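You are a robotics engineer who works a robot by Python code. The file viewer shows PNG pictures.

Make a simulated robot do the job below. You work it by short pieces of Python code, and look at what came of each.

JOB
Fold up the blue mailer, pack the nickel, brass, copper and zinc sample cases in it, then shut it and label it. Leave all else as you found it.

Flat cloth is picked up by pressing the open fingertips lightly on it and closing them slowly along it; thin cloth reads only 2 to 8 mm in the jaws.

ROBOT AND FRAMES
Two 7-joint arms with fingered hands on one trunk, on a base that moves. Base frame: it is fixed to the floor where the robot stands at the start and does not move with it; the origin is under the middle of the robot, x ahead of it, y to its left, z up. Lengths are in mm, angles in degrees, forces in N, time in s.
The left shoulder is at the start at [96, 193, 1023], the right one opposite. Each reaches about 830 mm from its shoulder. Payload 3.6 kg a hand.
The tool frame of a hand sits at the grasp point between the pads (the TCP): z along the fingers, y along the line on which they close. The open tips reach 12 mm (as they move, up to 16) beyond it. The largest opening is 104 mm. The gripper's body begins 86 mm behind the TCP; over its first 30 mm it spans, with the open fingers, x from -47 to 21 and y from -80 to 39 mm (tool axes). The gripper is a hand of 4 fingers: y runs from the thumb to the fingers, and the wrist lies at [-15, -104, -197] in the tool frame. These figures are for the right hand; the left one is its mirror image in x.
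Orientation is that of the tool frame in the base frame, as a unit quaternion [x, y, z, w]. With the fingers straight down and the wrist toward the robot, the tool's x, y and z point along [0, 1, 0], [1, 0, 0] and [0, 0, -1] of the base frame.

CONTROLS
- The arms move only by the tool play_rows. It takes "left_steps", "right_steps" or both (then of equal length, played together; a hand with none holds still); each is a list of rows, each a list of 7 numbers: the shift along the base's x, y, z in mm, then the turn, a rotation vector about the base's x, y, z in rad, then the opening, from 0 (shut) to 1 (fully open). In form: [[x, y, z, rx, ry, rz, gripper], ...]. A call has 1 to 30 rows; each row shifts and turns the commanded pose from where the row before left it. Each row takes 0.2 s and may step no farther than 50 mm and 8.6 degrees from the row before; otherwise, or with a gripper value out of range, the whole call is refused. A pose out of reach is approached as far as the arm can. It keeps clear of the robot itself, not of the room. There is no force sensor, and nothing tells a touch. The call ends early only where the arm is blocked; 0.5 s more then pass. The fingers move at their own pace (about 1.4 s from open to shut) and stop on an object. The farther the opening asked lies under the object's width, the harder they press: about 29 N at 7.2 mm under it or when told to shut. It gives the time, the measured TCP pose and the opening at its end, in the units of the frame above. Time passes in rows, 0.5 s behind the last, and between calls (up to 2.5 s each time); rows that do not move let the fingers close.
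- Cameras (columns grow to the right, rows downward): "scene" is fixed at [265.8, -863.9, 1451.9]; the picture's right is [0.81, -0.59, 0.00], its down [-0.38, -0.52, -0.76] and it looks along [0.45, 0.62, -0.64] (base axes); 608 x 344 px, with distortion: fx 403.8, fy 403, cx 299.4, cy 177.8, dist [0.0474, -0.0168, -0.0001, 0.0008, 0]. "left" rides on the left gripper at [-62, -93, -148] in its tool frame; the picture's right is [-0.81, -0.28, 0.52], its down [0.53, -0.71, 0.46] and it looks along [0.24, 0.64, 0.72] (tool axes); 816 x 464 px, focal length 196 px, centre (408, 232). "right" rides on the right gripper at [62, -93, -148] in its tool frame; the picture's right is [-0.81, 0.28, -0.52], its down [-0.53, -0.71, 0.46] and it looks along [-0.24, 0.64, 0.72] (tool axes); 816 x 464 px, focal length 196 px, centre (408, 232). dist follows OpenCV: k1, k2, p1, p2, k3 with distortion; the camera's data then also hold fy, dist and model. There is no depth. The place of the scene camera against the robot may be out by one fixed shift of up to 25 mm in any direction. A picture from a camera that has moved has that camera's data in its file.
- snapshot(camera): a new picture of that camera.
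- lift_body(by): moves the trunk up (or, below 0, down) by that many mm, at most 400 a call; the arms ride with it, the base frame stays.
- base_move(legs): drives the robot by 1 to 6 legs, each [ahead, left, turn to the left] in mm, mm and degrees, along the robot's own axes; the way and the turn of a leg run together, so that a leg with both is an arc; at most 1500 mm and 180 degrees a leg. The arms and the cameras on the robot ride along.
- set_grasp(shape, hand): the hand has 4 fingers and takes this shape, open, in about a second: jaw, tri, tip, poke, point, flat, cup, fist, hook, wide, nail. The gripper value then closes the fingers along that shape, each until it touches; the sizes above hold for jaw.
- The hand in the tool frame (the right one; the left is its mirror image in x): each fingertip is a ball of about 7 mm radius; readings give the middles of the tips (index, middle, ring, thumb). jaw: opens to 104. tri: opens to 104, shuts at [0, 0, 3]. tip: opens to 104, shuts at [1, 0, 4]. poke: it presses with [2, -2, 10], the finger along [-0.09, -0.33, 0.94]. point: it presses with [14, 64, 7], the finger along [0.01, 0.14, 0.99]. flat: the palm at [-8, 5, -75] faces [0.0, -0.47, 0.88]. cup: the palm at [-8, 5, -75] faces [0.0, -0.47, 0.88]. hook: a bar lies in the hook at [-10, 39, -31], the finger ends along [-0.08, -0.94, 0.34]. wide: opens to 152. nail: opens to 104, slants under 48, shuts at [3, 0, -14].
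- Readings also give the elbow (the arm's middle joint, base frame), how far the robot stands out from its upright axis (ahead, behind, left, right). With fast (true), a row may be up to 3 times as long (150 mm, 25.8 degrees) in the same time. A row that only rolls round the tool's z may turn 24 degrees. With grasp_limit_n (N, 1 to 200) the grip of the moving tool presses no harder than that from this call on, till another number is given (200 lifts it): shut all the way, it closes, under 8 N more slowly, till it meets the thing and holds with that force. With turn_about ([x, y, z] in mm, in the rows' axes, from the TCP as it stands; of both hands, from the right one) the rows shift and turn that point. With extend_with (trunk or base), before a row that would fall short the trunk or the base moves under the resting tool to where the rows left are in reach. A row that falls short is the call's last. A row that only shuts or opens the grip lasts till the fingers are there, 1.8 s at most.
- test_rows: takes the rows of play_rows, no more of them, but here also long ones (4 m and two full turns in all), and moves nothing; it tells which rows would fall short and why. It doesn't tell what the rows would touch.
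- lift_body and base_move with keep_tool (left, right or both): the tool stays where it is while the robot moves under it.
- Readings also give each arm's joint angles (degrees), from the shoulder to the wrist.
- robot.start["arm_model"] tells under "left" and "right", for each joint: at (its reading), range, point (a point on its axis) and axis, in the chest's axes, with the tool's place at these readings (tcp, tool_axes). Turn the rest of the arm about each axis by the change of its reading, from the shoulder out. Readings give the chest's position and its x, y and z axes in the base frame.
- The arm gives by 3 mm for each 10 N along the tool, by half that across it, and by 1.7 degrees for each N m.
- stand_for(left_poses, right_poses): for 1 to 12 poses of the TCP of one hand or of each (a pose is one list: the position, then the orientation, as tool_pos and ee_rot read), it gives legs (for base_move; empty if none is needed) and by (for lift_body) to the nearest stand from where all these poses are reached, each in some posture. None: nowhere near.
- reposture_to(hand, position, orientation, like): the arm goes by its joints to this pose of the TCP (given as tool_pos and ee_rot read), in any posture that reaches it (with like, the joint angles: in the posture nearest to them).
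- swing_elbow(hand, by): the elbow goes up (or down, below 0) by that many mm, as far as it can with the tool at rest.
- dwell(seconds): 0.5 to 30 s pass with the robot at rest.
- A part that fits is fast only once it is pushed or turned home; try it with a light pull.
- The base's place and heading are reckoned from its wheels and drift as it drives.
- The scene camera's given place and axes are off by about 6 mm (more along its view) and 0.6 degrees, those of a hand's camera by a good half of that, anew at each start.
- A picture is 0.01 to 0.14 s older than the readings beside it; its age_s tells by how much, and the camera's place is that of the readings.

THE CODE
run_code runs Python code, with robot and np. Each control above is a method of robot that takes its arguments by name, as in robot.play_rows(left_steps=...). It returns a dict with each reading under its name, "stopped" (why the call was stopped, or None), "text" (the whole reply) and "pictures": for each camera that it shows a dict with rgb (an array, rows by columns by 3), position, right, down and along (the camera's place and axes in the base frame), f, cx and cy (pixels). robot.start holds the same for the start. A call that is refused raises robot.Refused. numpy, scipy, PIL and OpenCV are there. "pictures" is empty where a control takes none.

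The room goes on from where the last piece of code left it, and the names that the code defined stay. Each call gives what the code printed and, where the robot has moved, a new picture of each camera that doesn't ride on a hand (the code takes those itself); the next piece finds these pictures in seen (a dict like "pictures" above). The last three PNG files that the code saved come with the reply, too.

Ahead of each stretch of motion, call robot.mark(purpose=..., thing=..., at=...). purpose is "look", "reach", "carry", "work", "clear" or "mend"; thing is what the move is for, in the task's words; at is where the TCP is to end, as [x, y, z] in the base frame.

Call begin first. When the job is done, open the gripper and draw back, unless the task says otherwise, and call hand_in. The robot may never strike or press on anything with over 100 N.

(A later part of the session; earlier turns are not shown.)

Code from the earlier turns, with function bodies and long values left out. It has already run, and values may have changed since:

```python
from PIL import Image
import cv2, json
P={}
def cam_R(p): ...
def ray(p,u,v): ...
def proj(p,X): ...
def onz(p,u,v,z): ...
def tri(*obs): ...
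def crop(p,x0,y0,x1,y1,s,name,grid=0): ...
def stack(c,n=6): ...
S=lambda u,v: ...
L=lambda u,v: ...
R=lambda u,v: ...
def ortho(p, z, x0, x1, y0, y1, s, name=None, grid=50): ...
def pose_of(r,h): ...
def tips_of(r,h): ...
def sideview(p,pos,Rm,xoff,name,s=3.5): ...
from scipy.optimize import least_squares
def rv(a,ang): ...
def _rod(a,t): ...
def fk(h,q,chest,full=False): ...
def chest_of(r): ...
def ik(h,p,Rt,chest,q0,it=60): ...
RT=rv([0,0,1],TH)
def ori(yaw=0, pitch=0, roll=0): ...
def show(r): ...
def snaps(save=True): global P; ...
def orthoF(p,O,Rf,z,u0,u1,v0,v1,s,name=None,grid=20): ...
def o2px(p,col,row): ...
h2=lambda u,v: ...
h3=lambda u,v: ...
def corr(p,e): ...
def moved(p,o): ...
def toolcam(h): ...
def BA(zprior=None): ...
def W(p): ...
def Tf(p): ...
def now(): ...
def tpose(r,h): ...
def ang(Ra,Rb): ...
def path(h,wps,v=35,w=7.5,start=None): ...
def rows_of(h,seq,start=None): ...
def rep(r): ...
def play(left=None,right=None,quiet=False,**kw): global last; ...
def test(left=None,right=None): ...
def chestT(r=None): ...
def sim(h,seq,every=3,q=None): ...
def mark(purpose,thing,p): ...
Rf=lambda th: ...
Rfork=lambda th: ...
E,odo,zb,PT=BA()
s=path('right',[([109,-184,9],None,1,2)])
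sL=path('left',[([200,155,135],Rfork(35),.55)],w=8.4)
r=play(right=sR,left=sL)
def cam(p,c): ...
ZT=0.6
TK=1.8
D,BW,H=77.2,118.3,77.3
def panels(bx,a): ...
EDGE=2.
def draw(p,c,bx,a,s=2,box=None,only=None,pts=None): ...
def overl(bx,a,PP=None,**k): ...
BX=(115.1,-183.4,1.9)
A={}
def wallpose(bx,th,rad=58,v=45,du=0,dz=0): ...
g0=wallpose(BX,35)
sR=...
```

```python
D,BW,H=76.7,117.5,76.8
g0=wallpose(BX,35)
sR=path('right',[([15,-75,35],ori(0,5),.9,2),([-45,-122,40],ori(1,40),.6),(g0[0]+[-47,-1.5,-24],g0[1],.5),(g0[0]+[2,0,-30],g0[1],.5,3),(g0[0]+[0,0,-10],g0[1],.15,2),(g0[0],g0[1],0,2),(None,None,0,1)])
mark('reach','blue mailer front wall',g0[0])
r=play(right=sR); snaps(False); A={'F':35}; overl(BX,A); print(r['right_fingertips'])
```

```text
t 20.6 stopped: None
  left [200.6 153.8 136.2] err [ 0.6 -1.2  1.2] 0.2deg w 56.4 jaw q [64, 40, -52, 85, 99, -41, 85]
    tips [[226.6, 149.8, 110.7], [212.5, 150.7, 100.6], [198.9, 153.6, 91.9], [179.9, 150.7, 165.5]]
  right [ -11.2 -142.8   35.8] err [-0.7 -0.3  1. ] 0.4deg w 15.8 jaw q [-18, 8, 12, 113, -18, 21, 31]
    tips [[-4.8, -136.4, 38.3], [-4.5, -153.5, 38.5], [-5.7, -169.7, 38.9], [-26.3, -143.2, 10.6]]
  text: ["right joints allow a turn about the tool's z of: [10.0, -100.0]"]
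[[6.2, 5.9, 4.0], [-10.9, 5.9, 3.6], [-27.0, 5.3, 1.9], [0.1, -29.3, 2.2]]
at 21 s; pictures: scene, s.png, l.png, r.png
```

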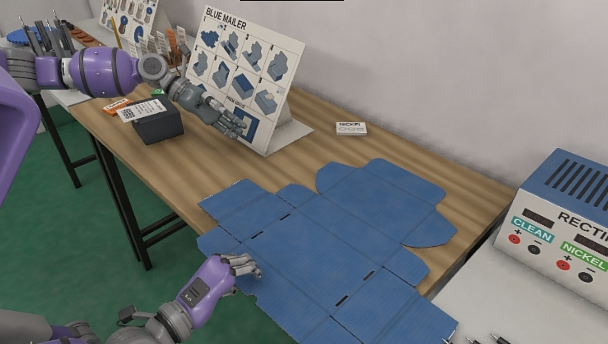

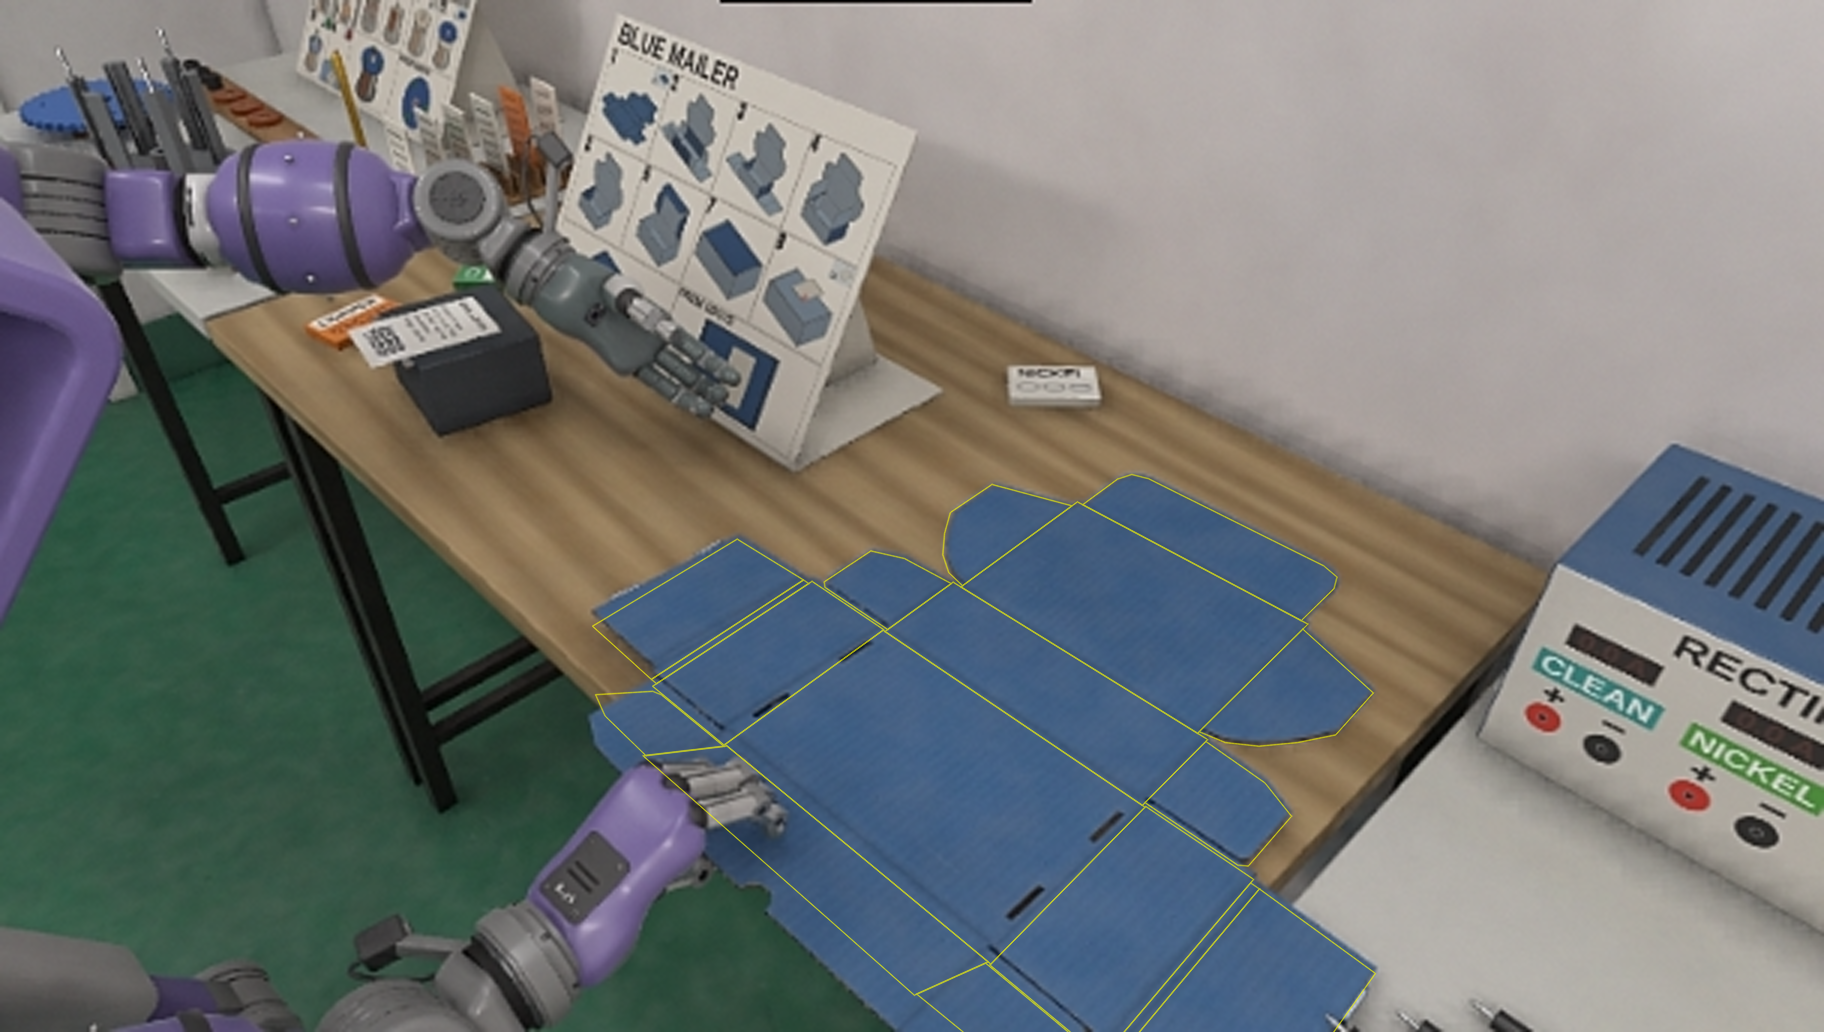

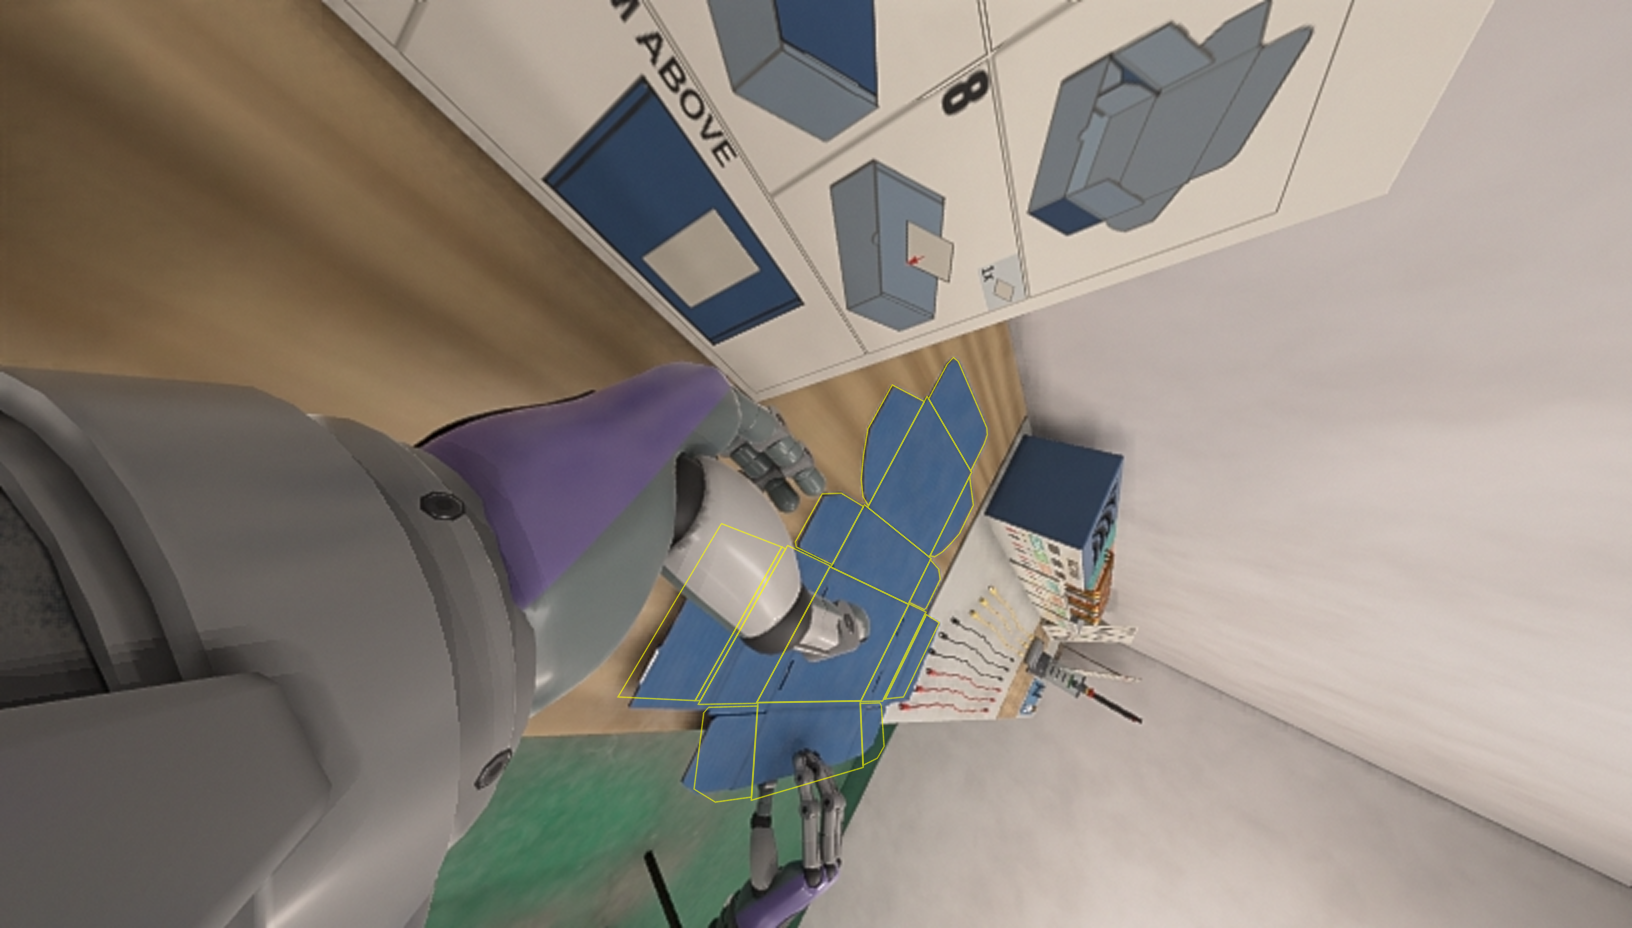

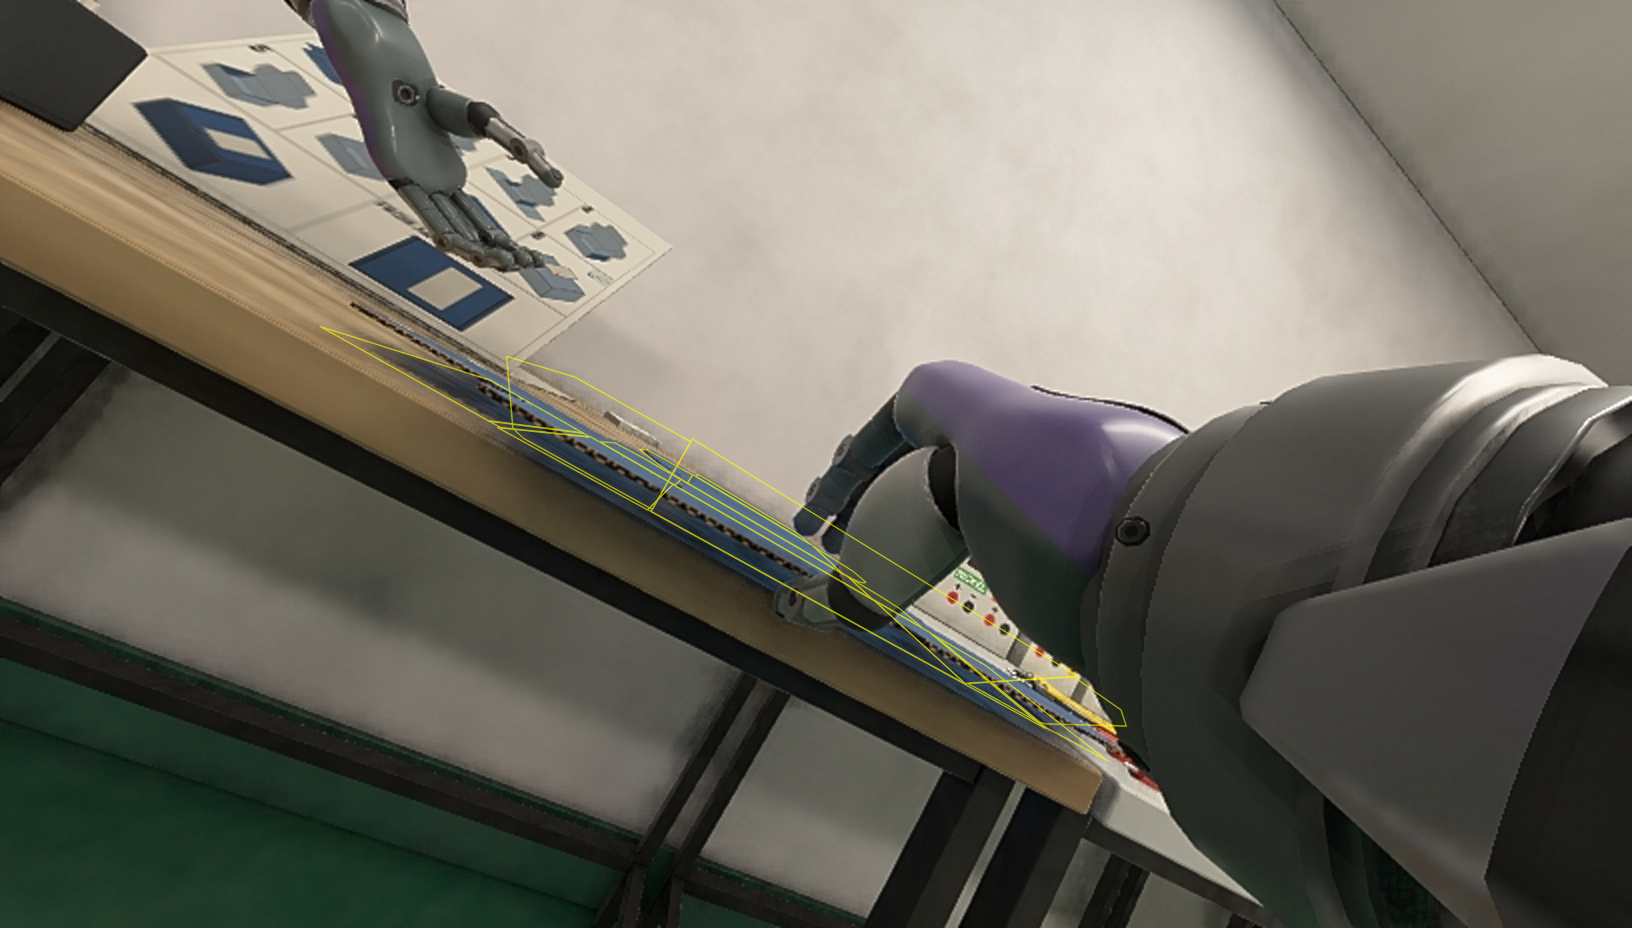

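```python
r=now(); print(r.keys()); snaps(False)
if 'right_fingertips' in r: rep(r); print(r['right_fingertips'])
crop(P['right'],330,200,500,350,6,'a.png'); crop(P['left'],290,320,460,464,6,'b.png'); crop(P['scene'],180,210,330,344,6,'c.png')
```

```text
dict_keys(['stopped', 'text', 'taken', 'pictures'])
at 21 s; pictures: a.png, b.png, c.png
```

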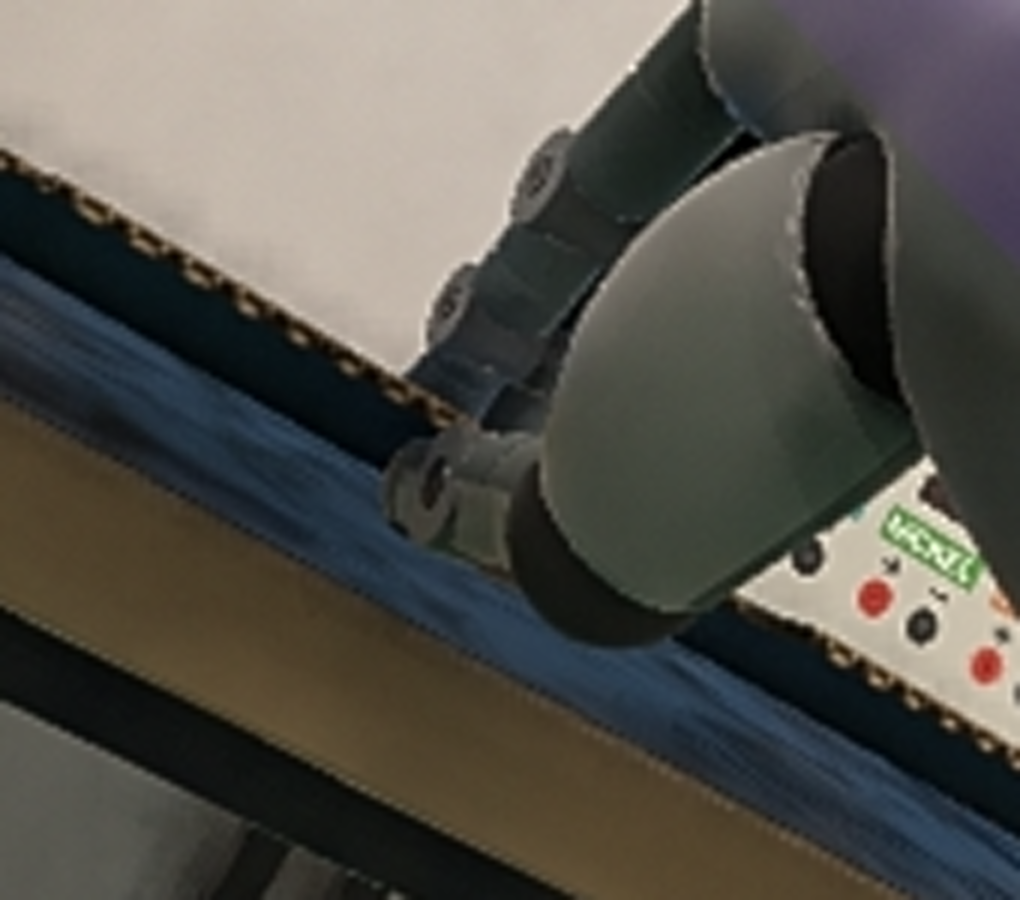

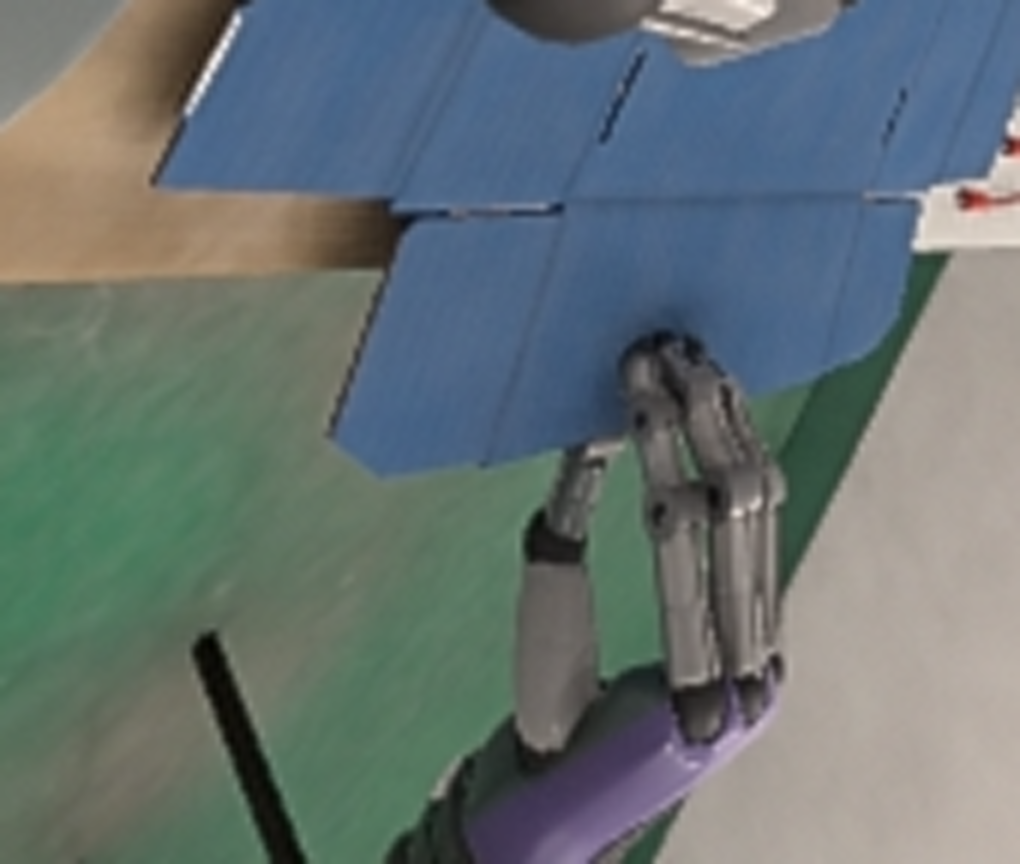

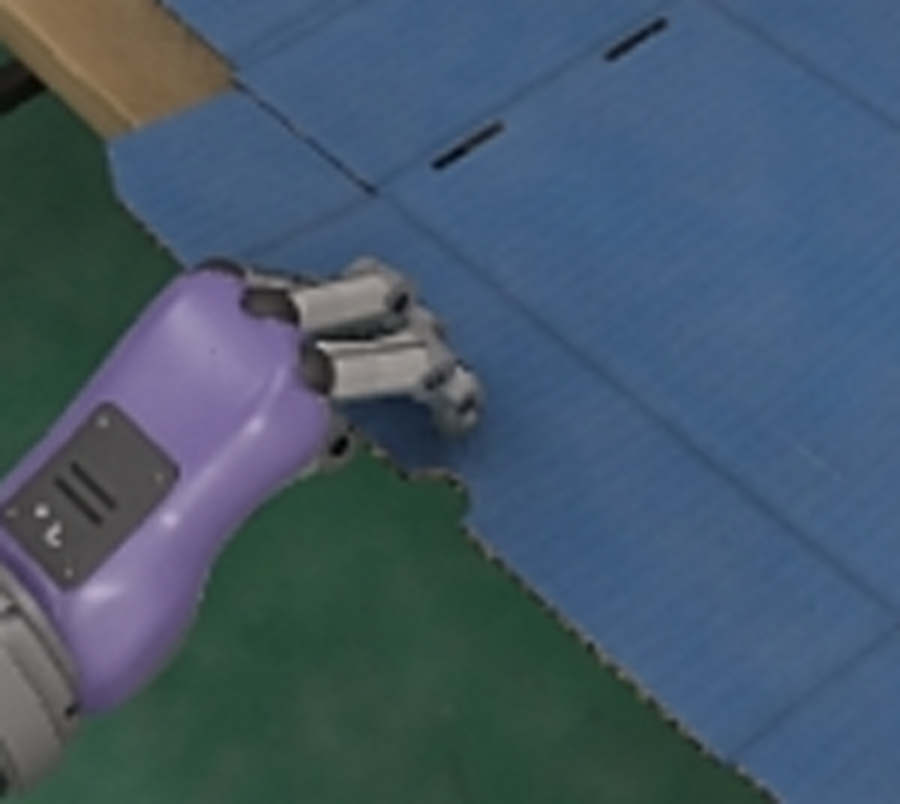

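```python
r=robot.dwell(seconds=0.5); last=r; rep(r); print(r['right_fingertips']); snaps(False)
import inspect
def panels(bx,a):
    """bx=(U,V,yaw[,dz,pitch(back up +),roll]); a: fold angles"""
    bx=list(bx)+[0]*(6-len(bx))
    Rb=rv([0,0,1],bx[2])@rv([0,1,0],-bx[4])@rv([1,0,0],bx[5]); O=np.array([bx[0],bx[1],ZT+TK/2+bx[3]])
    out={};fr={}
    def child(par,org,d,n):
        Op,Rp=fr[par]; d=np.array(d,float); fr[n]=(Op+Rp@np.array(org,float),Rp@_rod(np.cross(d,[0,0,1]),np.radians(a.get(n,0))))
    def poly(n,pts): Op,Rp=fr[n]; out[n]=Op+np.c_[np.array(pts,float),np.zeros(len(pts))]@Rp.T
    fr['base']=(O,Rb); poly('base',[(-D,-BW),(-D,BW),(D,BW),(D,-BW)])
    for n,su in(('F',-1),('B',1)):
        child('base',[su*D,0,0],[su,0,0],n); poly(n,[(0,-114.6),(0,114.6),(su*H,114.6),(su*H,-114.6)])
        for m,sv in(('L',1),('R',-1)):
            child(n,[0,sv*114.6,0],[0,sv,0],'e'+n+m); poly('e'+n+m,[(su*3,0),(su*3,sv*68),(su*7,sv*72.3),(su*58.5,sv*72.3),(su*70.5,sv*47),(su*74,0)])
    for m,sv in(('L',1),('R',-1)):
        child('base',[0,sv*BW,0],[0,sv,0],'o'+m); poly('o'+m,[(-77,0),(-77,sv*77.7),(77,sv*77.7),(77,0)])
        child('o'+m,[0,sv*77.7,0],[0,sv,0],'s'+m); poly('s'+m,[(-73.5,0),(-73.5,sv*6),(73.5,sv*6),(73.5,0)])
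        child('s'+m,[0,sv*6,0],[0,sv,0],'i'+m); poly('i'+m,[(-73.5,0),(-70.2,sv*75),(70.2,sv*75),(73.5,0)])
    child('B',[H,0,0],[1,0,0],'lid'); poly('lid',[(0,-106.8),(0,106.8),(148.5,106.8),(148.5,-106.8)])
    child('lid',[148.5,0,0],[1,0,0],'tuck'); poly('tuck',[(0,-101.5),(0,101.5),(50,101.5),(64,96),(69,83),(69,-83),(64,-96),(50,-101.5)])
    for m,sv in(('L',1),('R',-1)):
        child('lid',[0,sv*106.8,0],[0,sv,0],'w'+m); poly('w'+m,[(2,0),(6,sv*18),(19,sv*36),(40,sv*53),(64,sv*67.5),(117.5,sv*67.5),(141,0)])
    return out,fr
BN=['U','V','yaw','dz','pitch','roll']
def fit(obs,bx,a,free,PP=None,sig=30):
    """obs: (camera,panel,corner index or local xy,(u,v) in the saved picture: scene x3, hands x2)"""
    PP=PP or P; bx=list(bx)+[0]*(6-len(bx)); a=dict(a); C={c:cam(PP[c],c) for c in PP}
    x0=np.array([bx[BN.index(n)] if n in BN else a.get(n,0) for n in free],float)
    def un(x):
        b=list(bx);aa=dict(a)
        for n,v in zip(free,x):
            if n in BN: b[BN.index(n)]=float(v)
            else: aa[n]=float(v)
        return b,aa
    def res(x):
        pl,fr=panels(*un(x)); o=[]
        for c,n,i,uv in obs:
            X=pl[n][i] if np.isscalar(i) else fr[n][0]+fr[n][1]@[i[0],i[1],0]
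            o.append(proj(C[c],X)[0]-(h3(*uv) if c=='scene' else h2(*uv)))
        return np.r_[np.ravel(o),(x-x0)/sig]
    s=least_squares(res,x0,loss='soft_l1'); b,aa=un(s.x)
    print('fit',np.round(b,1).tolist(),{k:round(v,1) for k,v in aa.items()},'res',np.linalg.norm(s.fun[:2*len(obs)].reshape(-1,2),axis=1).round(1).tolist())
    return b,aa
snaps(True)
```

```text
t 21.9 stopped: None
  left [200.6 153.9 136.1] err [ 0.6 -1.1  1.1] 0.2deg w 56.4 jaw q [64, 40, -52, 85, 99, -41, 85]
    tips [[226.6, 149.9, 110.6], [212.5, 150.8, 100.5], [198.9, 153.7, 91.8], [179.9, 150.8, 165.4]]
  right [ -11.  -142.7   35.5] err [-0.4 -0.1  0.7] 0.4deg w 1.7 jaw q [-18, 8, 12, 113, -18, 22, 31]
    tips [[-10.0, -136.8, 33.6], [-8.6, -153.3, 33.3], [-11.2, -169.4, 35.0], [-18.5, -142.0, 24.0]]
[[5.8, -0.9, 2.1], [-10.7, -0.7, 2.9], [-26.7, -1.0, -0.7], [0.9, -13.7, 0.4]]
at 22 s; pictures: scene, s.png, l.png, r.png
```

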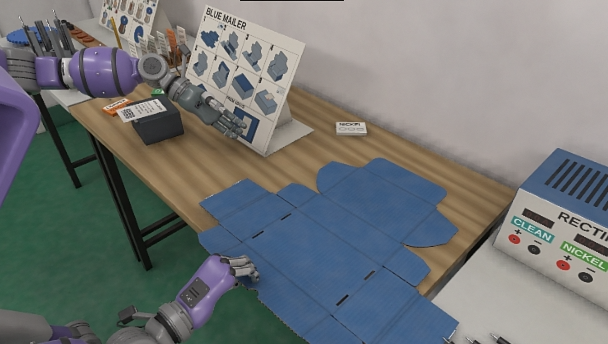

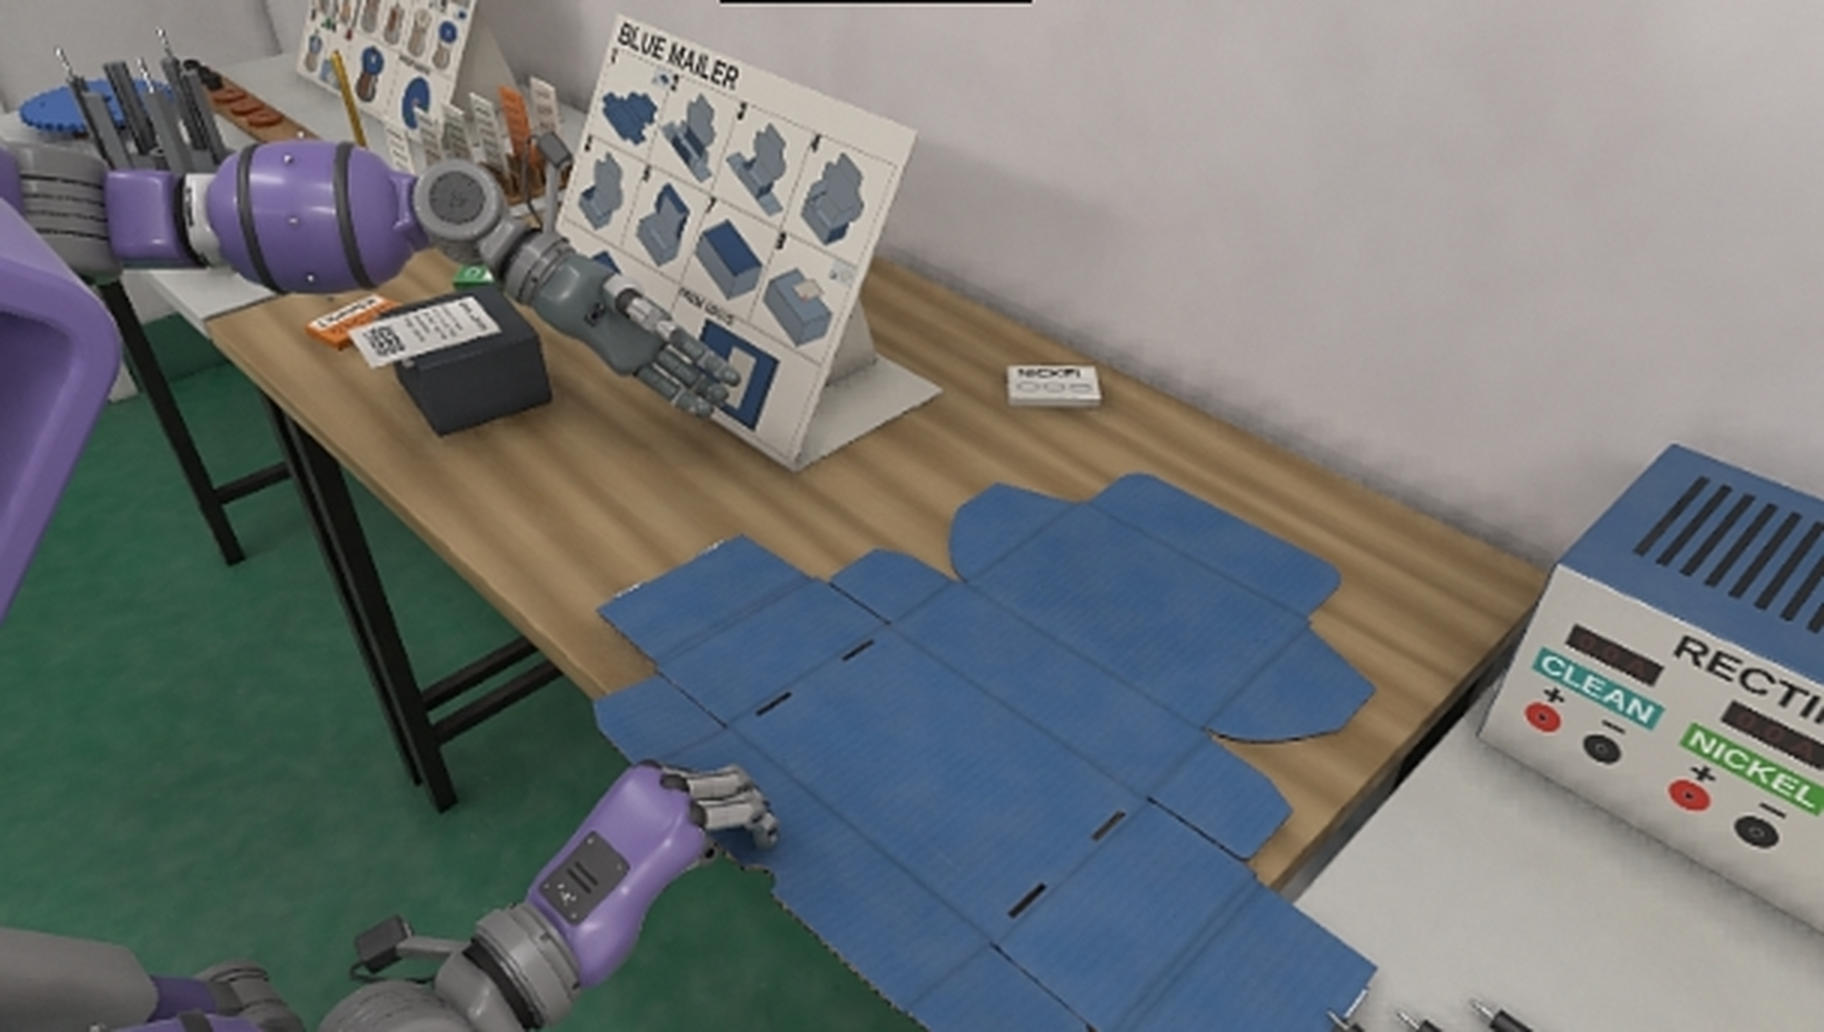

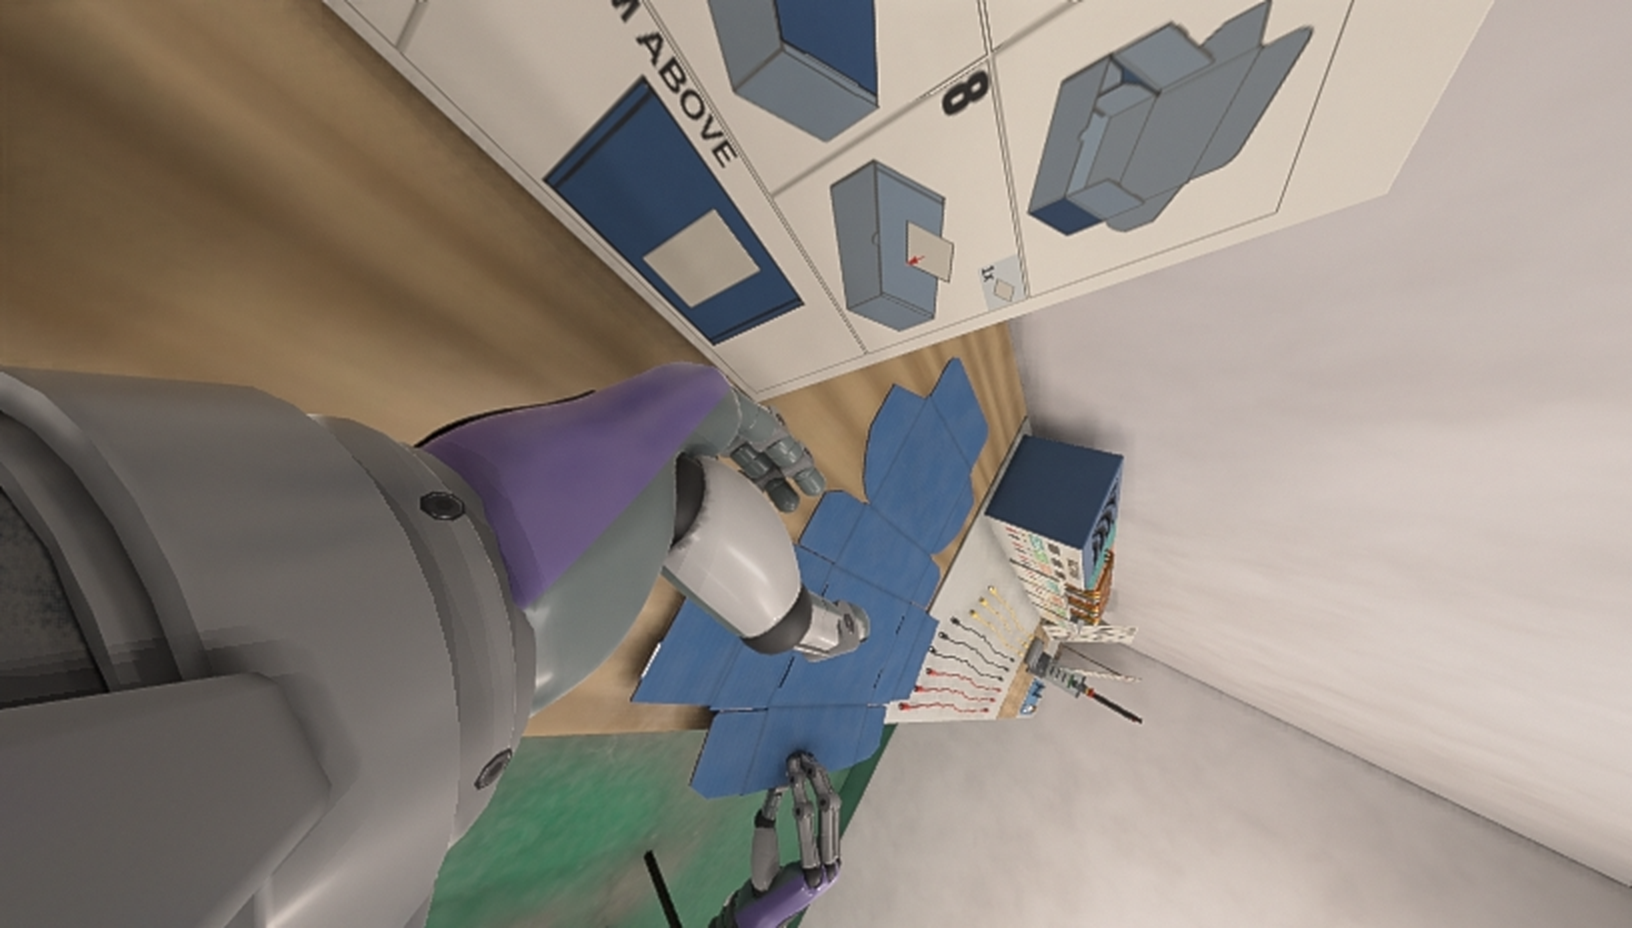

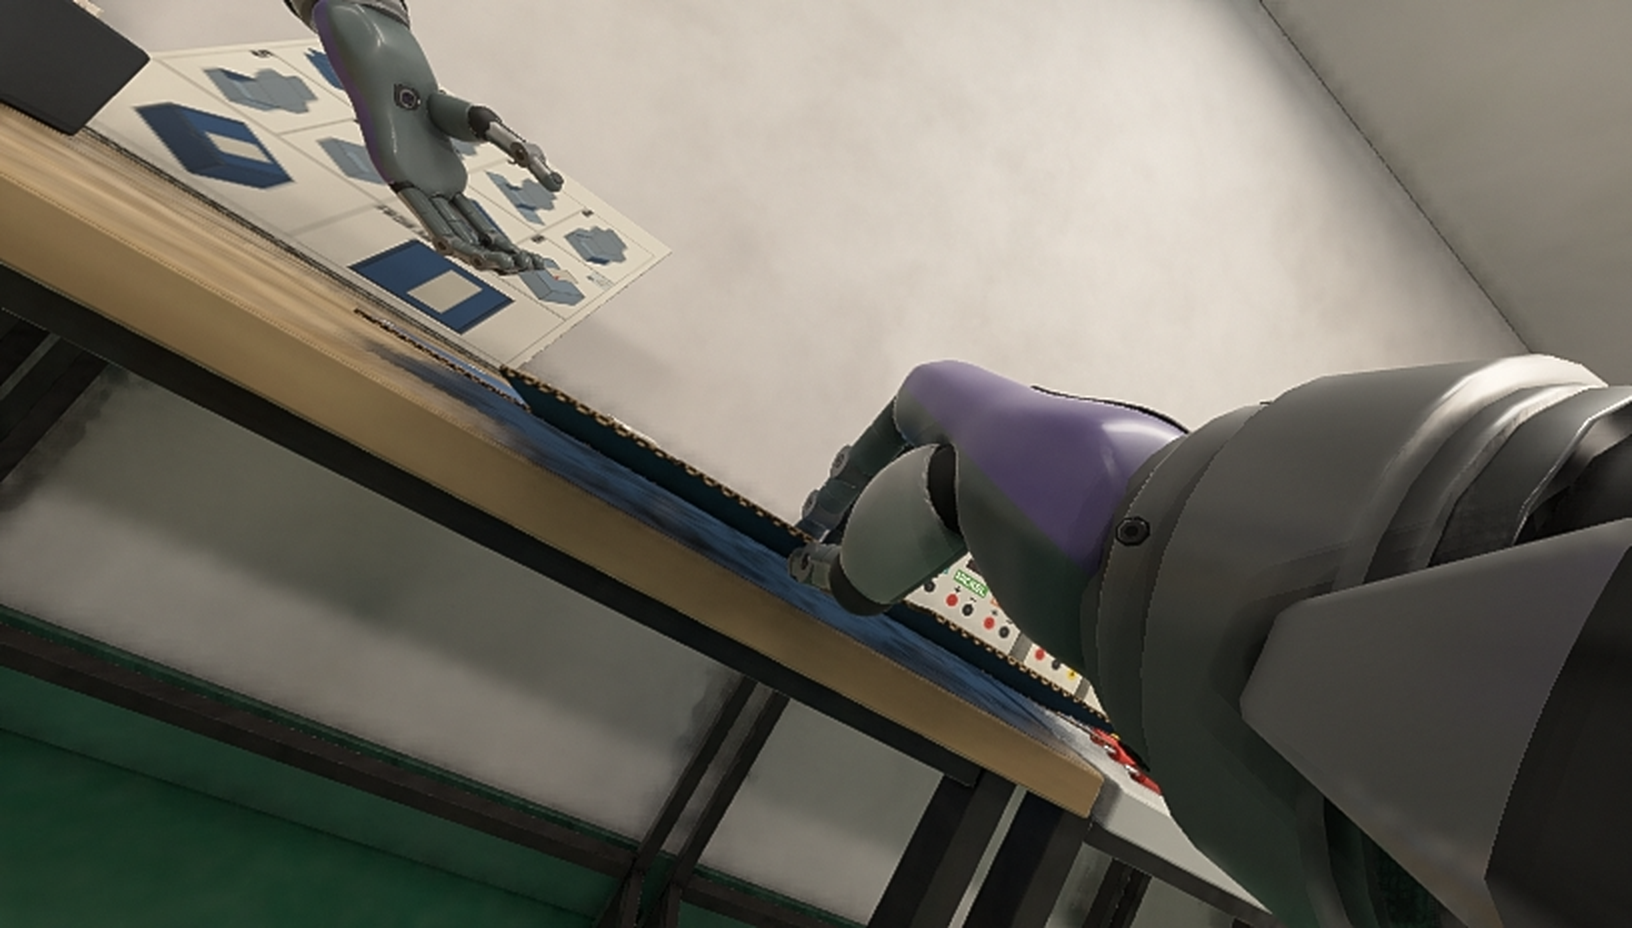

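```python
obs=[('scene','F',1,(728,725)),('scene','F',0,(995,945)),('scene','iL',1,(597,609)),('scene','iL',2,(742,535)),('scene','iR',2,(1377,967)),('scene','eFL',3,(594,702)),('scene','eFL',4,(597,727)),('scene','eBL',3,(876,548)),('scene','eBR',3,(1290,812)),('scene','wL',5,(997,482)),('scene','wR',5,(1375,689)),
('left','iL',1,(632,700)),('left','eFL',3,(690,788)),('left','eFL',4,(707,798)),('right','iL',1,(356,310)),('right','eFL',3,(502,368))]
BX,A=fit(obs,BX,{'F':15},['U','V','yaw','dz','pitch','roll','F','B','lid','oL','oR'])
overl(BX,A)
pl,fr=panels(BX,A); p,Rm=tpose(last,'right'); print('hinge',fr['F'][0],'in tool',Rm.T@(fr['F'][0]-p), (Rm.T@fr['F'][1]).round(2))
```

```text
fit [119.2, -182.8, 1.6, 7.7, -4.7, 0.2] {'F': 10.0, 'B': 3.8, 'lid': 1.4, 'oL': -0.5, 'oR': 0.6} res [1.1, 1.7, 0.2, 0.1, 0.5, 0.4, 1.1, 0.1, 0.4, 0.4, 0.3, 1.0, 0.2, 0.5, 0.9, 0.0]
hinge [  42.79216596 -184.97365637   15.45325954] in tool [-44.15108668  13.31172371  54.37427244] [[-0.01  1.   -0.  ]
 [ 0.34  0.    0.94]
 [ 0.94  0.   -0.34]]
at 22 s; pictures: s.png, l.png, r.png
```

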